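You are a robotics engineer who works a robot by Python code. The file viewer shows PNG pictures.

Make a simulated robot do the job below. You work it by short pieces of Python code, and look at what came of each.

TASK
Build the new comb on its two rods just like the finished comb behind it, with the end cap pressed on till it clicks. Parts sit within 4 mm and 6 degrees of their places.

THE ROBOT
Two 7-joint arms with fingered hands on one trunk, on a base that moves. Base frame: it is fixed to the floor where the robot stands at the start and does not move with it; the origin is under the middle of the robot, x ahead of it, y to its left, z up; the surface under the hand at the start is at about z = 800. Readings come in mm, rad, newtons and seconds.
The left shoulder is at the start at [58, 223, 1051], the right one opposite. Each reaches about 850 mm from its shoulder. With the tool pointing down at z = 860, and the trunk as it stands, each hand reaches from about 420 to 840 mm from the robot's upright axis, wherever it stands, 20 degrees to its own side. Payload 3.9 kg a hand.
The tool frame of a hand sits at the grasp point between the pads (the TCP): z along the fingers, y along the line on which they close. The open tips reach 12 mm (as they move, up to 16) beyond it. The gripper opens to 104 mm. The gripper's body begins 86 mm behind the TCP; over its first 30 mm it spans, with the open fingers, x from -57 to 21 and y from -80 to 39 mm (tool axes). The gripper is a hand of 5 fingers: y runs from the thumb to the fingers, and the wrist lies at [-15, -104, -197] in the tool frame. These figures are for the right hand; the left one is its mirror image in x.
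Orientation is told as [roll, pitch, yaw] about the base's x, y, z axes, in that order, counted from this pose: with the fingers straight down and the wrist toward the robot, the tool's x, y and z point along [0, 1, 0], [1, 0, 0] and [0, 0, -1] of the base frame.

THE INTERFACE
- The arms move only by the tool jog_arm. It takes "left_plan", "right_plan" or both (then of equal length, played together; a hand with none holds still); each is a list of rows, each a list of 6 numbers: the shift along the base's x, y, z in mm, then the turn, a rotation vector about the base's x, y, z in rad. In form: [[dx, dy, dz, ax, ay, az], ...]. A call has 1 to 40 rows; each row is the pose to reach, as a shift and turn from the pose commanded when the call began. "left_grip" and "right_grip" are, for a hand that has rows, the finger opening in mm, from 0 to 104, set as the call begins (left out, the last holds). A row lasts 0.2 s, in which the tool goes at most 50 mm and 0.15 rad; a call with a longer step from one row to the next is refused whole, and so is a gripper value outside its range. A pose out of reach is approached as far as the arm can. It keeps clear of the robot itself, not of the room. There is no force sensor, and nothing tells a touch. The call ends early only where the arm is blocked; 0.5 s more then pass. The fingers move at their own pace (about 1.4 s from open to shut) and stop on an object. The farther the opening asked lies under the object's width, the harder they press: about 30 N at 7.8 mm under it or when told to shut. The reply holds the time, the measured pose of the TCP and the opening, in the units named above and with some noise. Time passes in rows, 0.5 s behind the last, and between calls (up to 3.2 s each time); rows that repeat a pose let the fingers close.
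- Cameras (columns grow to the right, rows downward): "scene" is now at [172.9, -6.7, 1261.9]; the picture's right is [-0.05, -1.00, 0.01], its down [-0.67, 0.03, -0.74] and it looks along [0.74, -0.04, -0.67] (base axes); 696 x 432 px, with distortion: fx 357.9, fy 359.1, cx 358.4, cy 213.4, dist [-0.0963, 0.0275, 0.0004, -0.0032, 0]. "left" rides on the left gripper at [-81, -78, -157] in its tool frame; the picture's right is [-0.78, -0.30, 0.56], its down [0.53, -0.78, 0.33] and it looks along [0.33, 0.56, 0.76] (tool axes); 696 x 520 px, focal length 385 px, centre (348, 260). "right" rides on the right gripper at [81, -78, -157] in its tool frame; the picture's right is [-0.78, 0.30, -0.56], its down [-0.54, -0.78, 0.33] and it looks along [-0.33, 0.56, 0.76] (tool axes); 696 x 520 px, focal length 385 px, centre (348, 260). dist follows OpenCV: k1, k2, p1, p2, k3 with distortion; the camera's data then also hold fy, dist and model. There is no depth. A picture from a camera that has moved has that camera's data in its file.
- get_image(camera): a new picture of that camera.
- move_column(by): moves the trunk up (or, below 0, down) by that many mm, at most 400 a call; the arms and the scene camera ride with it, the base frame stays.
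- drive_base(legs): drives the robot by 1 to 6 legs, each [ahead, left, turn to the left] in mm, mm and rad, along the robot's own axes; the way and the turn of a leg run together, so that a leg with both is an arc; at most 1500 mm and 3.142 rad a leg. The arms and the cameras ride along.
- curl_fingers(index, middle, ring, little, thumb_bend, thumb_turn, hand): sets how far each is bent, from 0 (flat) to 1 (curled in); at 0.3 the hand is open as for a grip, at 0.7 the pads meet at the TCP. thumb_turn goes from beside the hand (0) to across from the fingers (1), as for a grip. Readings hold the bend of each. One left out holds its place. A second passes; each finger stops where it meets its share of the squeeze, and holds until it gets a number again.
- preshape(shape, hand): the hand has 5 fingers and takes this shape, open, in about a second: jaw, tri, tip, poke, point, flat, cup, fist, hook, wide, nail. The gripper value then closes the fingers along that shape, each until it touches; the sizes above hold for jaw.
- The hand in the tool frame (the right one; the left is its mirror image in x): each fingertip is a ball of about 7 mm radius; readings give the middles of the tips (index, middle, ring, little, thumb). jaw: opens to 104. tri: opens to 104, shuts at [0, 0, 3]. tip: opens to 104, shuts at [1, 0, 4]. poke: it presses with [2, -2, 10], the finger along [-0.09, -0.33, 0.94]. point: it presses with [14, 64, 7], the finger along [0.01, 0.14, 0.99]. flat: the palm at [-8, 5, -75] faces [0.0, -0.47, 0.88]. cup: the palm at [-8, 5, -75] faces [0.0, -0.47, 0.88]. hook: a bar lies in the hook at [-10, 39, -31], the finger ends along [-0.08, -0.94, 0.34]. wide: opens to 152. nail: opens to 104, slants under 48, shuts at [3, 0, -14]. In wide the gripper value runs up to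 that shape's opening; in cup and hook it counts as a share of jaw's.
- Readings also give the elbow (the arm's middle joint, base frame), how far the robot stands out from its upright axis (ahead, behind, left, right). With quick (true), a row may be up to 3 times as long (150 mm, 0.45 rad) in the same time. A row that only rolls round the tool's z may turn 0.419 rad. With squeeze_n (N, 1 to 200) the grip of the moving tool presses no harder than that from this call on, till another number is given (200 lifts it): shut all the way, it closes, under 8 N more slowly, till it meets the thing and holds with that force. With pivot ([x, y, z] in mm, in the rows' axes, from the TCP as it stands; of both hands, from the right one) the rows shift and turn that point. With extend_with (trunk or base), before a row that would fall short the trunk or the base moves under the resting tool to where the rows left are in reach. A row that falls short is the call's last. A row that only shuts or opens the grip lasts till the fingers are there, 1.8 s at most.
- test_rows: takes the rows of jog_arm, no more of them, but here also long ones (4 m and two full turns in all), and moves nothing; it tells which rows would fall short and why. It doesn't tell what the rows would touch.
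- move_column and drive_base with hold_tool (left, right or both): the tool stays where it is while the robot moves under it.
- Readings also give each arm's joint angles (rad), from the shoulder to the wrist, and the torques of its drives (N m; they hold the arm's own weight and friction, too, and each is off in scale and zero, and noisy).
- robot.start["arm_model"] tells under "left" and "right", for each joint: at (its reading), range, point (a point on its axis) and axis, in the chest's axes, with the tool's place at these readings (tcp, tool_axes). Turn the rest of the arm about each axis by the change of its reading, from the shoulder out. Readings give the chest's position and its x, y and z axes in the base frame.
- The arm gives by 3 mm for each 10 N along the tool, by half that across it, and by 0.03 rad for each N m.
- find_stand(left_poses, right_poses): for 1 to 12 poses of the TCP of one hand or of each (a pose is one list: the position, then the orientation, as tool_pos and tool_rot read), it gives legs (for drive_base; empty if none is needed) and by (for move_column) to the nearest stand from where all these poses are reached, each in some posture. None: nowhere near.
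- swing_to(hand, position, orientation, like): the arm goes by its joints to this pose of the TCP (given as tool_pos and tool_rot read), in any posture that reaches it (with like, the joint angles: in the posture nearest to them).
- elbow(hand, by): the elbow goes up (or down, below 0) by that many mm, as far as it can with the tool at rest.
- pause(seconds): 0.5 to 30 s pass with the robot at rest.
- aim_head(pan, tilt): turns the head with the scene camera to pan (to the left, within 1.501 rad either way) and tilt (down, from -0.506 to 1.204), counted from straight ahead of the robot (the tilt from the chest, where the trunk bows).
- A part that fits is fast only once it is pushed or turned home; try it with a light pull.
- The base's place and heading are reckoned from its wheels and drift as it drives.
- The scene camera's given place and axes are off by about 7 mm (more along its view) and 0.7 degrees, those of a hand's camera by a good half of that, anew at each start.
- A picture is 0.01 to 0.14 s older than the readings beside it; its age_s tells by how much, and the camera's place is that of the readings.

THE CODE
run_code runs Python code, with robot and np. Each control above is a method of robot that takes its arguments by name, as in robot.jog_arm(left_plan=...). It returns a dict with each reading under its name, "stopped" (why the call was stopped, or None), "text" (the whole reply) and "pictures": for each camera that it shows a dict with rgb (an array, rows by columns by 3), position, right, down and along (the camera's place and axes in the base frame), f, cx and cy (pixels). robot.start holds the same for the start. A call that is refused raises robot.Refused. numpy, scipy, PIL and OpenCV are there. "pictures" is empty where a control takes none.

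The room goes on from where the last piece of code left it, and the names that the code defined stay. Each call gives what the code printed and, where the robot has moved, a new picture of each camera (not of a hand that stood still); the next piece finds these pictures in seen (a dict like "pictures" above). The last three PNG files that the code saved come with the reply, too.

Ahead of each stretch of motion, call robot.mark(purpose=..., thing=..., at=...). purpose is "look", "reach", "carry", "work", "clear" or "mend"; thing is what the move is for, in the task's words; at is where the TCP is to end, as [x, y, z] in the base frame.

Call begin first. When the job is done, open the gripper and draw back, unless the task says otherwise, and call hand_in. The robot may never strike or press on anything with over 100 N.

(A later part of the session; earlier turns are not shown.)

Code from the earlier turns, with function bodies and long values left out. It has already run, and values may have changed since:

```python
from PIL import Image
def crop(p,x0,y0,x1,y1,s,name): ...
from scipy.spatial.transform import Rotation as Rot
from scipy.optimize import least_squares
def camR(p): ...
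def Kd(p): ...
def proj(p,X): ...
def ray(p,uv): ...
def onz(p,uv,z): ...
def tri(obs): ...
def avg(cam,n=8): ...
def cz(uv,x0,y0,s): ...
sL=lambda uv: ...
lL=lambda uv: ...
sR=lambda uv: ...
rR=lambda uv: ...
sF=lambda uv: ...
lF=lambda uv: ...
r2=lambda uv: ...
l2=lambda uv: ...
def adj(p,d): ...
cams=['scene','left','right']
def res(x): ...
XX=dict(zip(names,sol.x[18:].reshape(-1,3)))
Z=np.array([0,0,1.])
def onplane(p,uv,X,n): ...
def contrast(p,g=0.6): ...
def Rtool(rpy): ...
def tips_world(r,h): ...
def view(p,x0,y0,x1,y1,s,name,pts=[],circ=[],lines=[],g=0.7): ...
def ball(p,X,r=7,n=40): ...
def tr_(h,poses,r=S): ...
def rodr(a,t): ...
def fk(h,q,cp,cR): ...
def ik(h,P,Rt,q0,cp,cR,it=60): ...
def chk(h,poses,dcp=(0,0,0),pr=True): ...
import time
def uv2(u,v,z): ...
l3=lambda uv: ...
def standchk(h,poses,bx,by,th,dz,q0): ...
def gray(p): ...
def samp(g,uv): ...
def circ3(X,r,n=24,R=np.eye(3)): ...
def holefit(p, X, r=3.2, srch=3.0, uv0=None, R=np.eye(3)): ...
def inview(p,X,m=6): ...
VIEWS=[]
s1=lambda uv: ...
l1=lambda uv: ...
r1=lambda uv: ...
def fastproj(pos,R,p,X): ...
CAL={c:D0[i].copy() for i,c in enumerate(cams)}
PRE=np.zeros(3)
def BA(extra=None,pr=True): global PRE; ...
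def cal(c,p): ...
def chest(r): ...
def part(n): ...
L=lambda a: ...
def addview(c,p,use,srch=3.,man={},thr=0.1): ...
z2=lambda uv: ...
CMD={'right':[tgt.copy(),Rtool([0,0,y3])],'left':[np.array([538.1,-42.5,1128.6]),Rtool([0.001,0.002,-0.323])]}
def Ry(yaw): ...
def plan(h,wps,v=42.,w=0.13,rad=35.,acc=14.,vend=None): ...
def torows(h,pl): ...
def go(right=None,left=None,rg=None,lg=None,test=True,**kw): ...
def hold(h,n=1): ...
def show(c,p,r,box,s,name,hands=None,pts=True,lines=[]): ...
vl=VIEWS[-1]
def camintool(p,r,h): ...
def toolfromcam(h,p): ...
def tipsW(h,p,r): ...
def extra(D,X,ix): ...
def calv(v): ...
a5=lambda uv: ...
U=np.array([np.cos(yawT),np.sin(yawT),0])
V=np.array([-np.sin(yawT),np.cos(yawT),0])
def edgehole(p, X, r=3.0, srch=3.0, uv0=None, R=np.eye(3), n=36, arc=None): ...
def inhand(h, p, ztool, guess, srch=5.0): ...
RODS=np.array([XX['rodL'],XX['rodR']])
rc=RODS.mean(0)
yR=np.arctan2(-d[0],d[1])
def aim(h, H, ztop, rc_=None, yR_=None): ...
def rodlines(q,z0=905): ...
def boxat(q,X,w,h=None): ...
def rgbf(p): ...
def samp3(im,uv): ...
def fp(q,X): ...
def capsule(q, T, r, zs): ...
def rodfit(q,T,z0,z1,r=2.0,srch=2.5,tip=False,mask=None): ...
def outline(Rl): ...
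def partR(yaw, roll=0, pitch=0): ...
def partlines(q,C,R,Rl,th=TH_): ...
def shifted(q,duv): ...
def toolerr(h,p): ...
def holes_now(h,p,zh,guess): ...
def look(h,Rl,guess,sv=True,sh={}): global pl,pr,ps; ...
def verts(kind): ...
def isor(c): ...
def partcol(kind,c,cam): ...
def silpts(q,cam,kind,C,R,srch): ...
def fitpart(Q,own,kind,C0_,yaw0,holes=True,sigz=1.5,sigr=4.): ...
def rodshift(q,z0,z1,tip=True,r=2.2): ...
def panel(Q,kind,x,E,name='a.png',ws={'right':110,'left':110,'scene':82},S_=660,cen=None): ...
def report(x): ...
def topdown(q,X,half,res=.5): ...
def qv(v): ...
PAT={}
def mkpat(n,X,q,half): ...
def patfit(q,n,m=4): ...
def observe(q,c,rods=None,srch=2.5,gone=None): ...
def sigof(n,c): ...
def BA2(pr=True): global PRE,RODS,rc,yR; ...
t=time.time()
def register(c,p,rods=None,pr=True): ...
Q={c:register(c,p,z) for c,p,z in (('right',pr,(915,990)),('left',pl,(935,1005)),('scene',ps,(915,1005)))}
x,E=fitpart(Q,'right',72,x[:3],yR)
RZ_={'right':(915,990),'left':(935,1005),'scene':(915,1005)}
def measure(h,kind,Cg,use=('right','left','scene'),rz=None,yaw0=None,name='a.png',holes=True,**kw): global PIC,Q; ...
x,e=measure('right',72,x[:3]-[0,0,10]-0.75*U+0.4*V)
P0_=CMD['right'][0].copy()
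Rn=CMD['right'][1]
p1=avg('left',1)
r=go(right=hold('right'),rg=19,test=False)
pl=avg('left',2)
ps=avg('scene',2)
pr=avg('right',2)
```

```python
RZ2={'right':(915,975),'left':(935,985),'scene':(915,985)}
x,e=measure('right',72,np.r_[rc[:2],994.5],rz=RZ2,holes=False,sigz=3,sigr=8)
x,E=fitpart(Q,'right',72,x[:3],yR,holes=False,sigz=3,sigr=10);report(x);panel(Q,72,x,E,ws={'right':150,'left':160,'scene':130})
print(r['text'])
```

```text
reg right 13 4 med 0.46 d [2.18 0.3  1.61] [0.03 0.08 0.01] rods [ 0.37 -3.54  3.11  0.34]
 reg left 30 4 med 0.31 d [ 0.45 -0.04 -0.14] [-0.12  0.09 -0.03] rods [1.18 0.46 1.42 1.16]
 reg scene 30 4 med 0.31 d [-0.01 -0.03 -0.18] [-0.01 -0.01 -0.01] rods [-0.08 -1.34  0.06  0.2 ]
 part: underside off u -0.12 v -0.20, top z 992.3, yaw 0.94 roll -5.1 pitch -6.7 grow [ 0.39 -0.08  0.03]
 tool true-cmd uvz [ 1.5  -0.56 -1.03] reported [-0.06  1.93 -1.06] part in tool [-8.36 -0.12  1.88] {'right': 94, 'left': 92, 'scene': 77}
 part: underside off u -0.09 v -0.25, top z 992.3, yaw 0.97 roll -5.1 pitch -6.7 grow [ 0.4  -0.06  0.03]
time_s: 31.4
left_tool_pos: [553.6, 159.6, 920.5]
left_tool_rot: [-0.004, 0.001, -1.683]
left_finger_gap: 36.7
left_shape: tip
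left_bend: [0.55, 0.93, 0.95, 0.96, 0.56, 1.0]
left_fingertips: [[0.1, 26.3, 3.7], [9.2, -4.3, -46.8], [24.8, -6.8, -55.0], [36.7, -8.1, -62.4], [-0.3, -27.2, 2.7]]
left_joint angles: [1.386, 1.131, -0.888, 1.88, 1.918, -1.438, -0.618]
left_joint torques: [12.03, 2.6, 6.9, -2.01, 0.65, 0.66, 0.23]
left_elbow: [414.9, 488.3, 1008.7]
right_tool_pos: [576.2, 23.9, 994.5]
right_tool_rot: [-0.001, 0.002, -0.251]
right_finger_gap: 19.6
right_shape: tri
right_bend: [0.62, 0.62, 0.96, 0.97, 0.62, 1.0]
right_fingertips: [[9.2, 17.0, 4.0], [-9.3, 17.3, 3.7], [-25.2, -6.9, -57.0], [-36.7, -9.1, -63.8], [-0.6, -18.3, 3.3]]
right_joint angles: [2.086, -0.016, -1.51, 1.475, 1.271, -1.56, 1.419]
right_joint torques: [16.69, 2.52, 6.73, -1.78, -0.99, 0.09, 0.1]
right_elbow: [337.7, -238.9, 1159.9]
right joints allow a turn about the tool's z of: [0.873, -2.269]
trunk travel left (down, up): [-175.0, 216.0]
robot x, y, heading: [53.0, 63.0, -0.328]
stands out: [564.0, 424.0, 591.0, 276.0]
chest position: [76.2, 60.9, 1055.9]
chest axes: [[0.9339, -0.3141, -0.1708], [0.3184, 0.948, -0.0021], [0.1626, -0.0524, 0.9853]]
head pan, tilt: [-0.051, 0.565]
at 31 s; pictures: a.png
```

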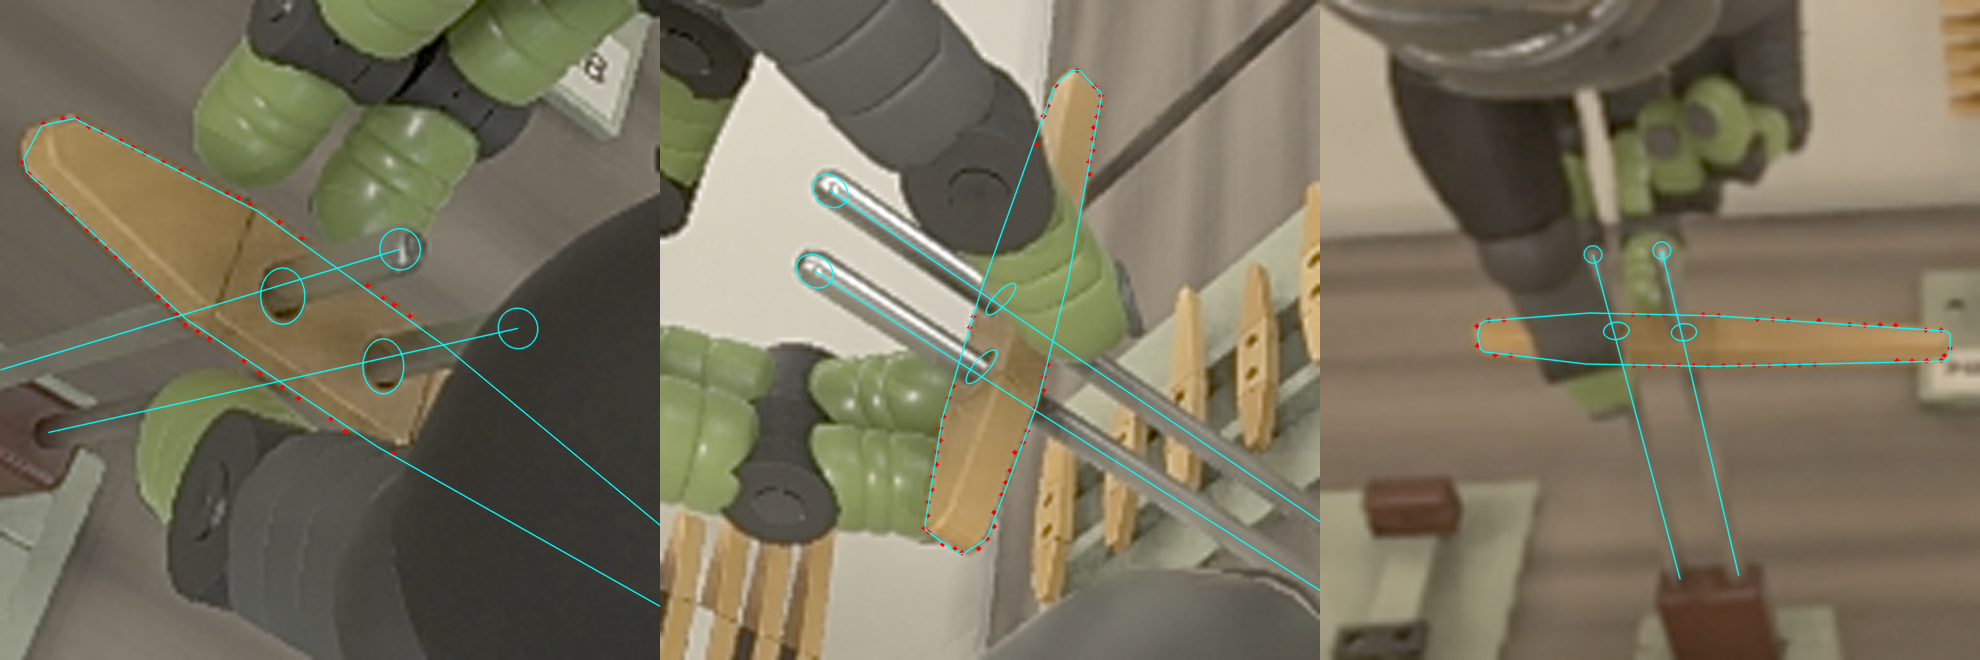

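```python
def RL(yaw,lean): 
    return rodr(rodr(Z,yaw)@np.array([1.,0,0]),np.radians(lean))@Ry(yaw)
xT=x.copy()
Rg=RL(yR,36);mid=xT[:3]-2.75*partR(*xT[3:6])[:,2]
PC=np.array([0.3,-0.4,3.3])
Pg=mid-Rg@PC;print(Pg)
cp1,cR1=chest(r);q=r['right_joint angles']
for P,ln in ((Pg+[0,0,45],36),(Pg,36),(np.r_[Pg[:2],911],30),(np.r_[part('T2')[0][:2],822],30),(np.r_[part('T0')[0][:2],822],30),(np.r_[part('T9')[0][:2],822],30),(np.r_[part('T7')[0][:2],822],30)):
    qq,e_,mg,pt=ik('right',P,RL(yR,ln),q,cp1,cR1);print(P,round(e_,1),qq,mg.min().round(2),pt[3].round())
robot.mark(purpose="mend",thing="tooth 1 hanging on the rods",at=L(Pg))
P0_=CMD['right'][0].copy()
r=go(right=plan('right',[(P0_+[0,0,22],RL(yR,3)),(np.r_[Pg[:2],1042],Rg)],rad=15))
r=robot.preshape(shape='tip',hand='right')
print(r['right_fingertips'])
pl=avg('left',2);ps=avg('scene',2);pr=avg('right',2)
view(pl,0,0,340,260,4,'a.png');
```

```text
[574.36  12.67 992.04]
[ 574.36   12.67 1037.04] 0.0 [ 1.96  0.34 -1.38  1.78  1.2  -1.17  1.74] 0.73 [ 305. -345. 1121.]
[574.36  12.67 992.04] 0.0 [ 1.87  0.35 -1.42  1.84  1.09 -1.13  1.79] 0.68 [ 307. -350. 1095.]
[574.36  12.67 911.  ] 0.0 [ 1.78  0.31 -1.54  1.84  0.94 -1.13  1.82] 0.67 [ 317. -340. 1064.]
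[ 497.93 -221.54  822.  ] 0.0 [ 1.56  1.05 -1.57  2.06  0.99 -0.75  1.37] 0.45 [ 124. -478. 1018.]
[ 430.99 -205.19  822.  ] 0.0 [ 1.53  1.19 -1.59  2.31  0.85 -0.79  1.51] 0.2 [  78. -486. 1022.]
[ 745.13 -298.23  822.  ] 0.0 [ 1.58  0.32 -1.37  0.6   1.73 -0.78  0.25] 0.56 [ 313. -340. 1003.]
[ 675.41 -277.61  822.  ] 0.0 [ 1.58  0.62 -1.5   1.21  1.51 -0.69  0.7 ] 1.02 [ 247. -414. 1009.]
right rows 8 cmd [ 574.36   12.67 1042.  ] err [ 0.44  0.23 -0.2 ] rot err [ 0.14  0.14 -0.11] gap 19.6 tips [[9.2, 17.0, 4.0], [-9.3, 17.3, 3.7], [-0.6, -18.3, 3.3]]
[[1.5, 57.7, 2.8], [-8.8, -4.8, -43.9], [-25.6, -6.8, -54.4], [-36.7, -7.6, -61.2], [0.4, -58.7, 2.2]]
at 34 s; pictures: scene, right, a.png
```

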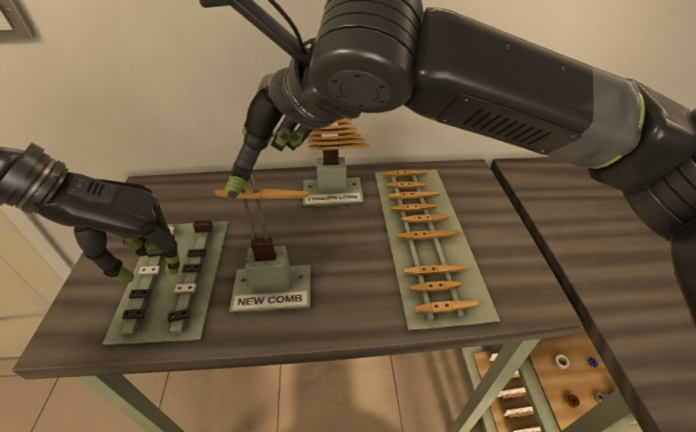

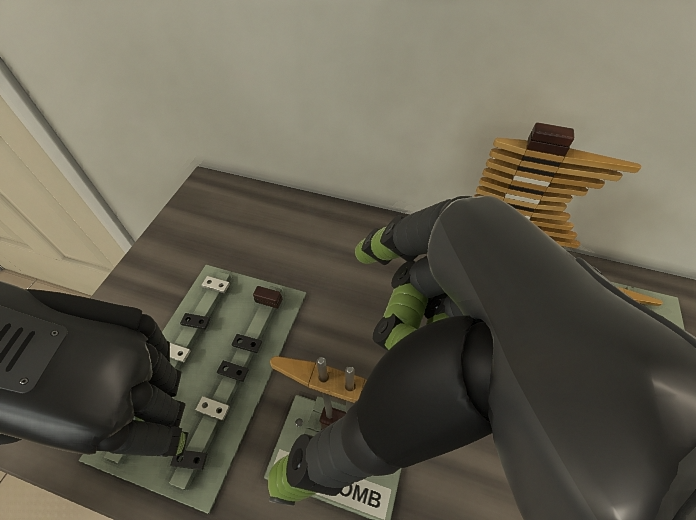

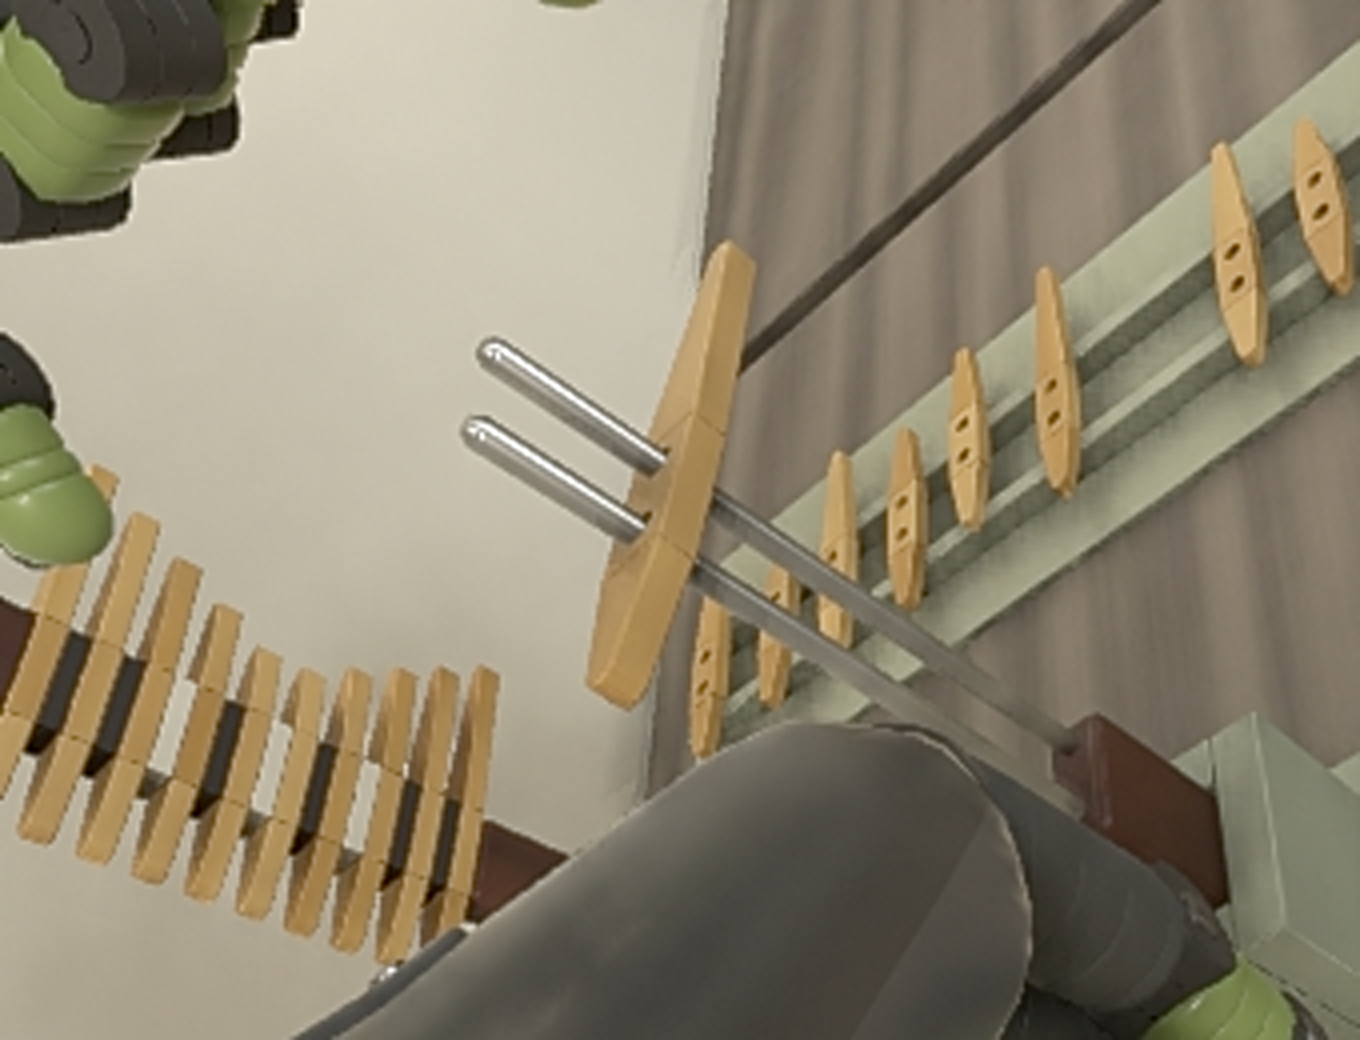

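```python
RZ3={'right':None,'left':(935,985),'scene':(915,985)}
x,e=measure('right',72,xT[:3],rz=RZ3,holes=False,sigz=3,sigr=10,name='b.png')
x,E=fitpart(Q,'right',72,x[:3],yR,holes=False,sigz=3,sigr=10);report(x)
mid=x[:3]-2.75*partR(*x[3:6])[:,2];Pg=mid-Rg@PC
r=go(right=plan('right',[(Pg+[0,0,20],Rg),(Pg,Rg)],v=9,acc=4),rg=22)
x,e=measure('right',72,x[:3],rz=RZ3,holes=False,sigz=3,sigr=10)
```

```text
reg right 5 0 med 0.37 d [ 0.18 -0.14  0.21] [ 0.08  0.05 -0.07] rods []
 reg left 30 4 med 0.23 d [ 0.19  0.09 -0.1 ] [-0.1   0.12 -0.06] rods [ 2.25  2.54 -1.02 -0.73]
 reg scene 30 4 med 0.15 d [ 0.01 -0.03  0.05] [-0.01 -0.01 -0.  ] rods [-1.59  0.37 -0.19  0.37]
 part: underside off u -0.14 v -0.34, top z 992.3, yaw 1.14 roll -3.6 pitch -6.8 grow [ 0.49 -0.04  0.09]
 tool true-cmd uvz [ 1.37  0.13 -0.33] reported [ 0.8   0.36 -0.34] part in tool [-27.77  -1.85  40.84] {'right': 78, 'left': 124, 'scene': 64}
 part: underside off u -0.14 v -0.47, top z 992.3, yaw 1.05 roll -3.8 pitch -6.8 grow [ 0.54 -0.07  0.08]
right rows 7 cmd [574.31  12.46 992.06] err [-1.01  0.84  0.54] rot err [ 0.14  0.14 -0.11] gap 24.0 tips [[-0.2, 17.2, 2.9], [-8.9, -2.6, -47.1], [-0.1, -20.0, 2.9]]
 reg right 18 0 med 0.47 d [-0.68  0.13  2.24] [ 0.04  0.01 -0.03] rods []
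 reg left 30 4 med 0.22 d [ 0.26  0.13 -0.06] [-0.09  0.11 -0.06] rods [ 1.96  2.42  0.11 -2.46]
 reg scene 31 4 med 0.30 d [ 0.04 -0.02 -0.04] [ 0.   -0.01 -0.  ] rods [-1.38  0.99 -0.26  0.15]
 part: underside off u -0.15 v -0.61, top z 992.3, yaw 1.10 roll -3.5 pitch -6.8 grow [0.76 0.   0.01]
 tool true-cmd uvz [ 0.64  0.37 -0.11] reported [-0.44 -0.62  1.73] part in tool [ 1.29 -1.2   0.51] {'right': 111, 'left': 73, 'scene': 68}
at 36 s; pictures: scene, right, b.png, a.png
```

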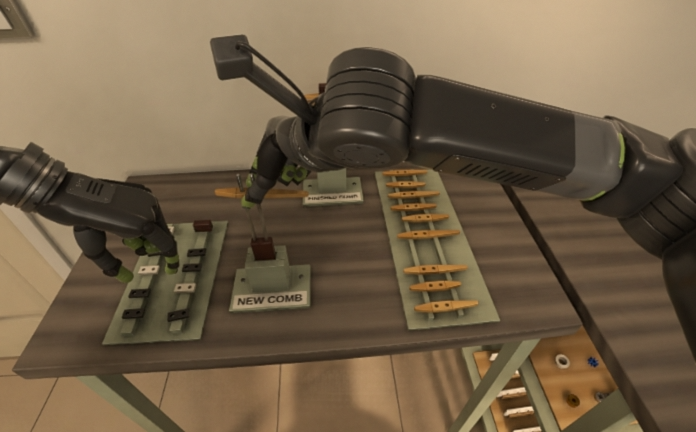

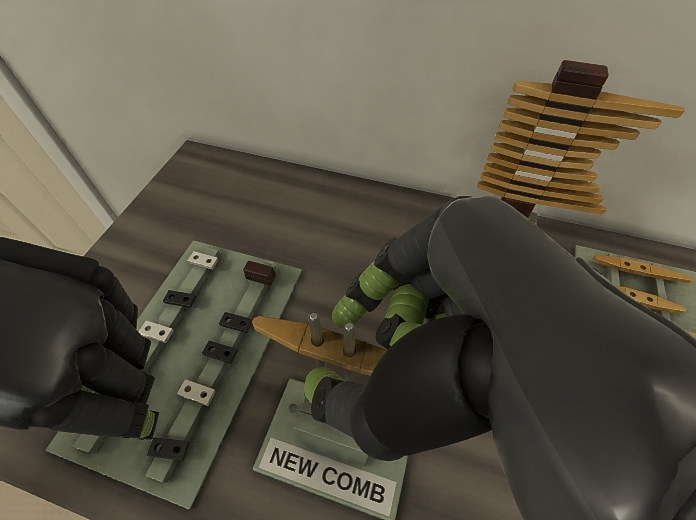

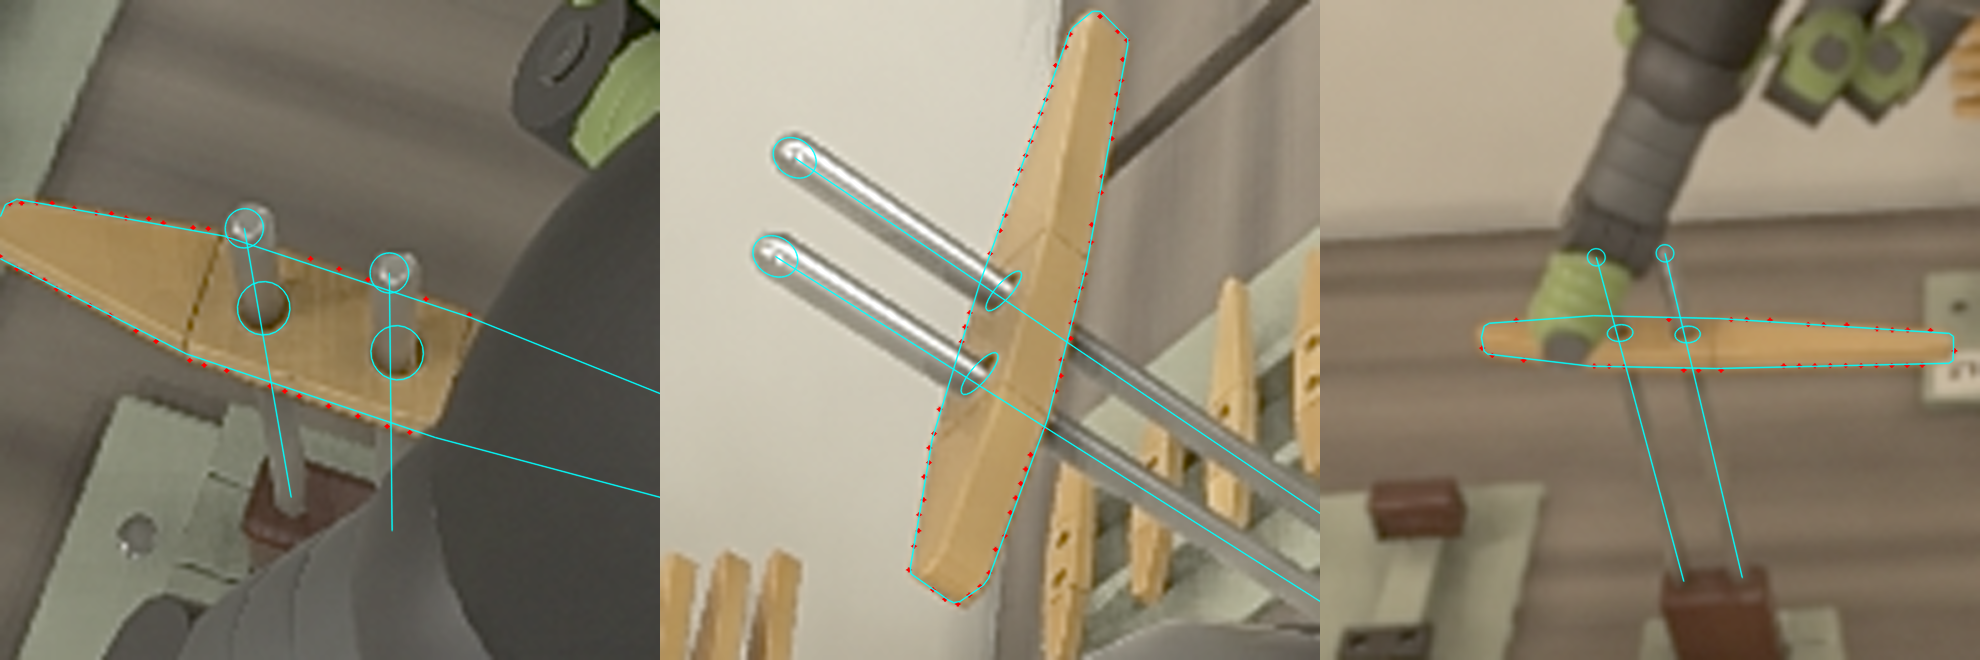

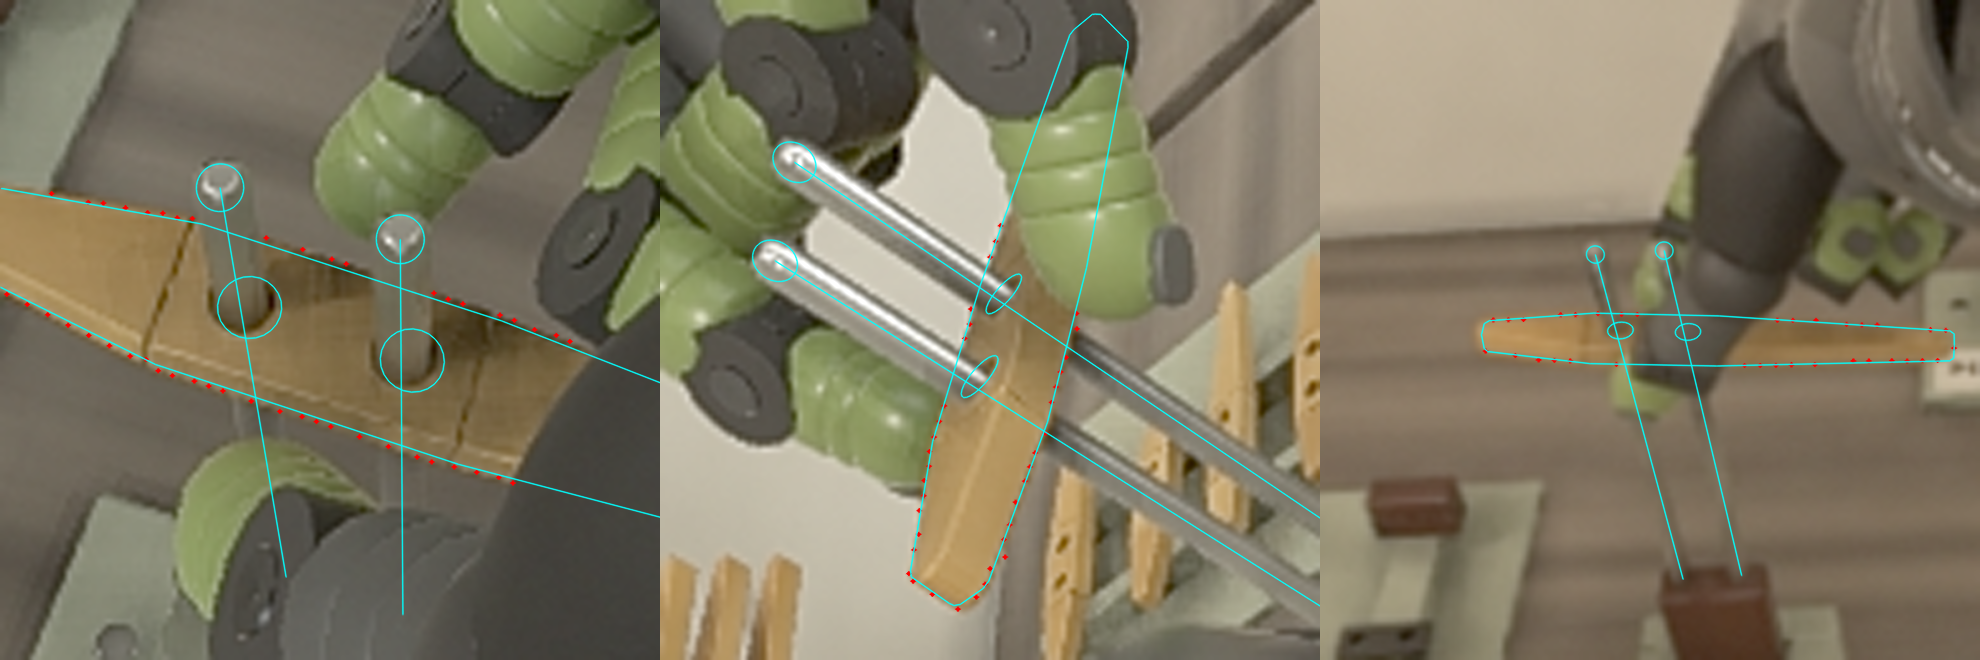

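```python
q=qv(vl);zs=np.arange(895,912,.1)
for uv in [cz((999,724),100,65,6)]:
    d=np.linalg.norm(fp(q,np.c_[np.tile(RODS[1][:2],(len(zs),1)),zs])-uv,axis=1);print('handle top',zs[d.argmin()],d.min())
robot.mark(purpose="work",thing="slide tooth 1 down the rods",at=L(np.r_[Pg[:2],908]))
r=go(right=hold('right'),rg=0,squeeze_n=8,test=False)
R30=RL(yR,30)
def atpinch(Pc,R): return (np.array(Pc)-R@PC,R)
pc=CMD['right'][0]+Rg@PC
r=go(right=[atpinch(pc-[0,0,d],RL(yR,l)) for d,l in ((0.5,33),(3,30),(9,30),(18,30),(28,30),(36,30),(40,30))],test=False)
x,e=measure('right',72,x[:3]-[0,0,40],rz={'right':None,'left':(975,1010),'scene':None},holes=False,sigz=3,sigr=10)
view(PIC['left'],0,0,340,260,4,'b.png');
```

```text
handle top 905.8000000000025 0.17351033021037113
right rows 1 cmd [574.31  12.46 992.06] err [-1.11  0.94  0.64] rot err [ 0.14  0.14 -0.11] gap 12.3 tips [[1.2, 12.2, 3.8], [-9.3, -2.6, -52.0], [0.0, -11.6, 2.4]]
right rows 7 cmd [574.39  12.72 952.28] err [-0.09  1.88 -0.18] rot err [-0.01 -0.12  0.06] gap 11.7 tips [[1.2, 12.2, 3.8], [-8.9, -2.5, -59.0], [0.0, -11.6, 2.4]]
 reg right 21 0 med 0.40 d [-0.76 -0.6   0.56] [ 0.06 -0.06  0.07] rods []
 reg left 28 4 med 0.33 d [ 0.45 -0.05 -0.11] [-0.12  0.08 -0.04] rods [1.63 3.72 5.38 5.14]
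 reg scene 21 0 med 0.06 d [ 0.01 -0.01 -0.03] [-0.   -0.01 -0.01] rods []
 part: underside off u 1.27 v -0.36, top z 951.8, yaw 0.52 roll -8.8 pitch 2.0 grow [ 0.74  0.03 -0.  ]
 tool true-cmd uvz [ 0.86  1.05 -0.57] reported [ 0.21 -0.19 -0.43] part in tool [ 1.31 -0.51  0.68] {'right': 64, 'left': 17, 'scene': 66}
at 40 s; pictures: scene, right, a.png, b.png
```

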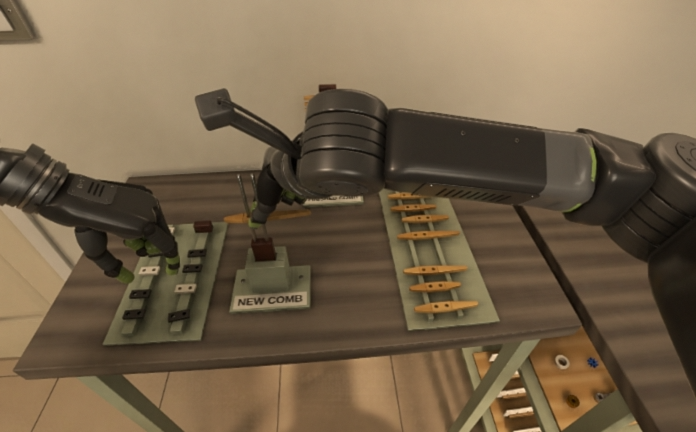

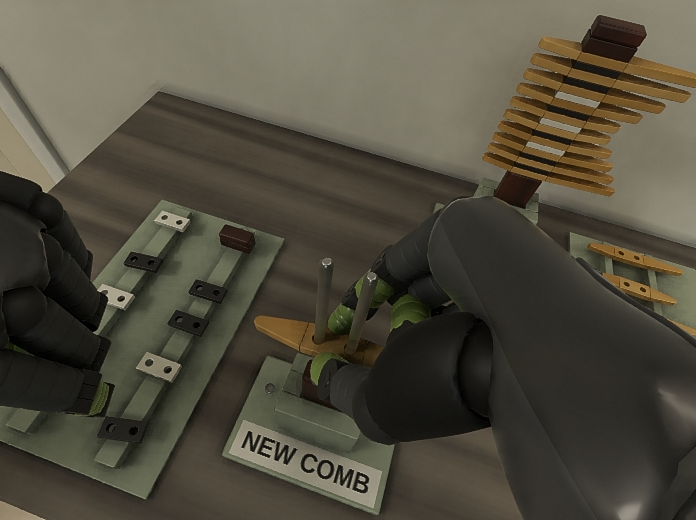

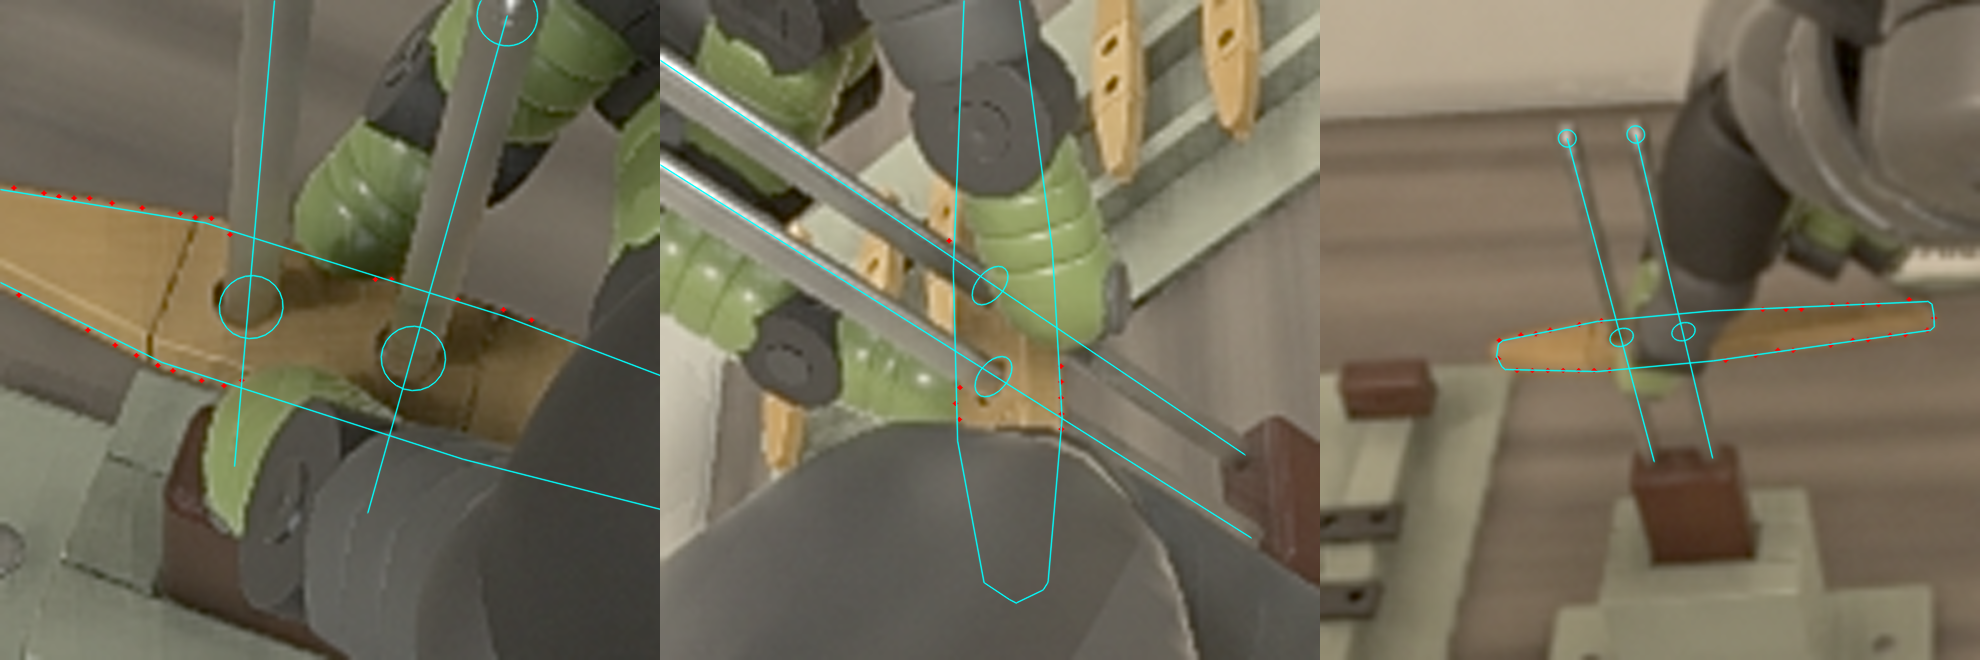

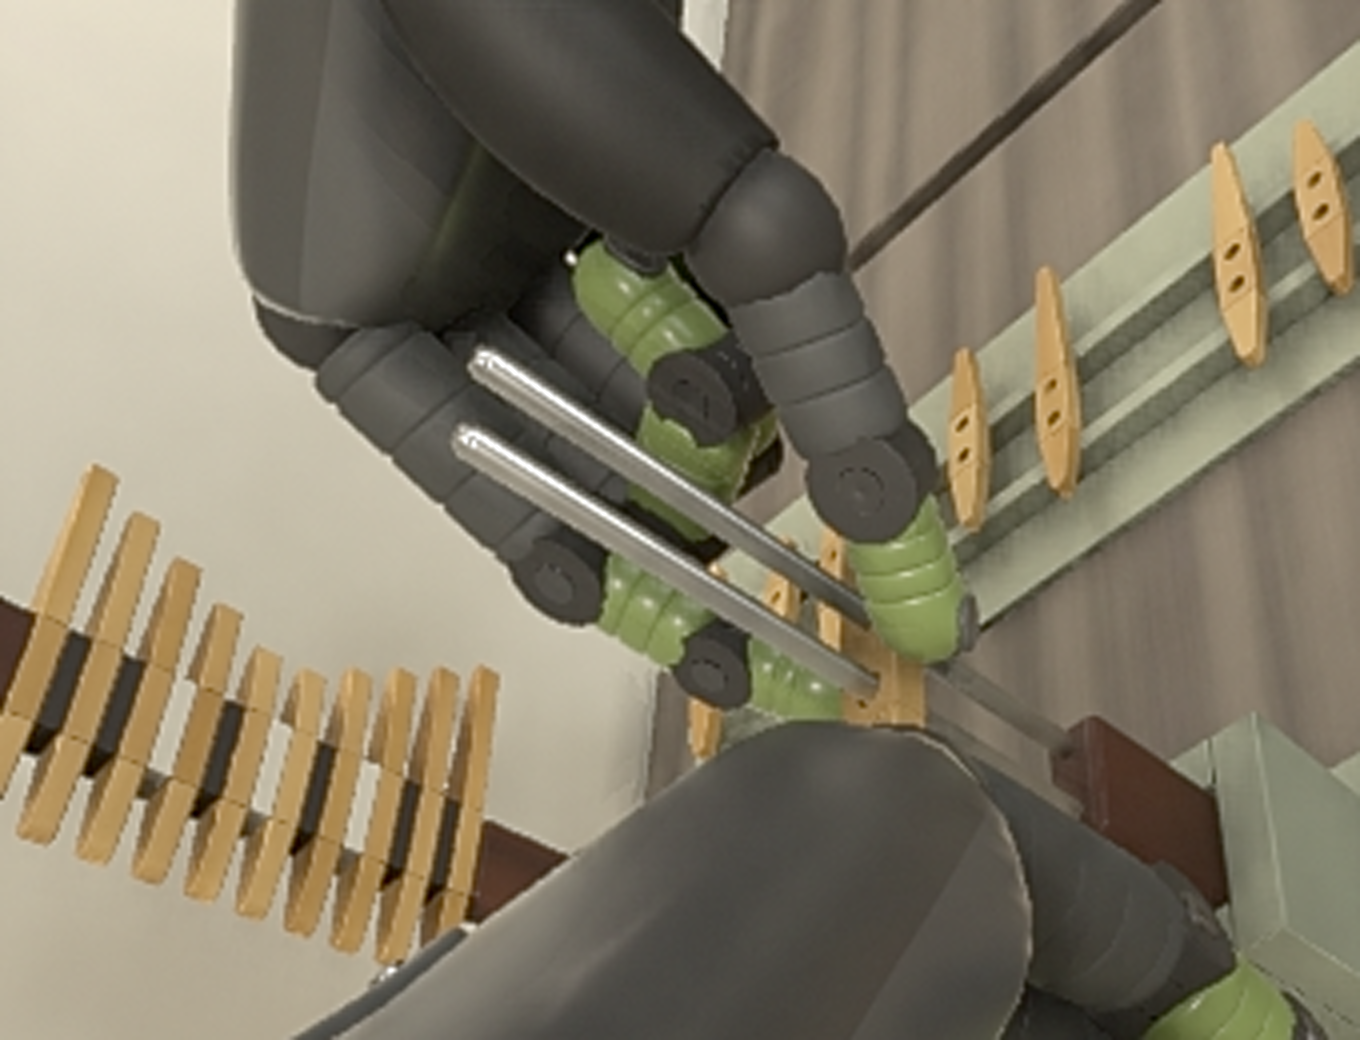

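```python
pc=CMD['right'][0]+CMD['right'][1]@PC;Rn=rodr(V,np.radians(4))@RL(yR,31.5)
pc2=pc-1.0*U
r=go(right=[atpinch(pc2-[0,0,d],Rn) for d in (3,11,21,30,36,39.3,40.3)],test=False)
p1=avg('right',1);s1_=avg('scene',1)
robot.mark(purpose="clear",thing="tooth 1 (longest)",at=L(CMD['right'][0]+[0,0,30]))
r=go(right=hold('right'),rg=21,test=False)
x,e=measure('right',72,np.r_[rc[:2],911.3],rz={'right':None,'left':(945,1010),'scene':None},holes=False,sigz=3,sigr=10)
Image.fromarray(np.hstack([view(s1_,215,170,335,290,7,None),view(PIC['scene'],215,170,335,290,7,None)])).save('b.png')
view(PIC['left'],0,0,340,260,4,'c.png',lines=rodlines(Q['left']));
```

```text
right rows 7 cmd [573.58  12.88 911.89] err [ 2.12  1.82 -0.29] rot err [ 0.05  0.12 -0.11] gap 11.7 tips [[1.2, 12.2, 3.8], [-8.9, -2.5, -59.0], [0.0, -11.6, 2.4]]
right rows 1 cmd [573.58  12.88 911.89] err [ 2.02  1.62 -0.49] rot err [ 0.1   0.28 -0.06] gap 20.2 tips [[0.0, 17.2, 3.8], [-8.3, -3.8, -49.0], [-0.2, -18.5, 2.4]]
 reg right 25 0 med 0.40 d [-0.43  0.95 -0.92] [ 0.09 -0.02 -0.02] rods []
 reg left 24 4 med 0.36 d [ 0.46  0.16 -0.07] [-0.09  0.08 -0.04] rods [-0.39  0.55 -0.61  0.56]
 reg scene 17 0 med 0.15 d [-0.02  0.01 -0.01] [-0. -0.  0.] rods []
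 part: underside off u 0.11 v -1.07, top z 910.7, yaw -0.01 roll -6.9 pitch -0.6 grow [ 0.7   0.02 -0.07]
 tool true-cmd uvz [ 0.99  1.2  -0.6 ] reported [ 2.09  1.02 -0.99] part in tool [ 0.04 -0.77  0.8 ] {'right': 69, 'left': 18, 'scene': 49}
at 43 s; pictures: scene, right, a.png, b.png, c.png
```

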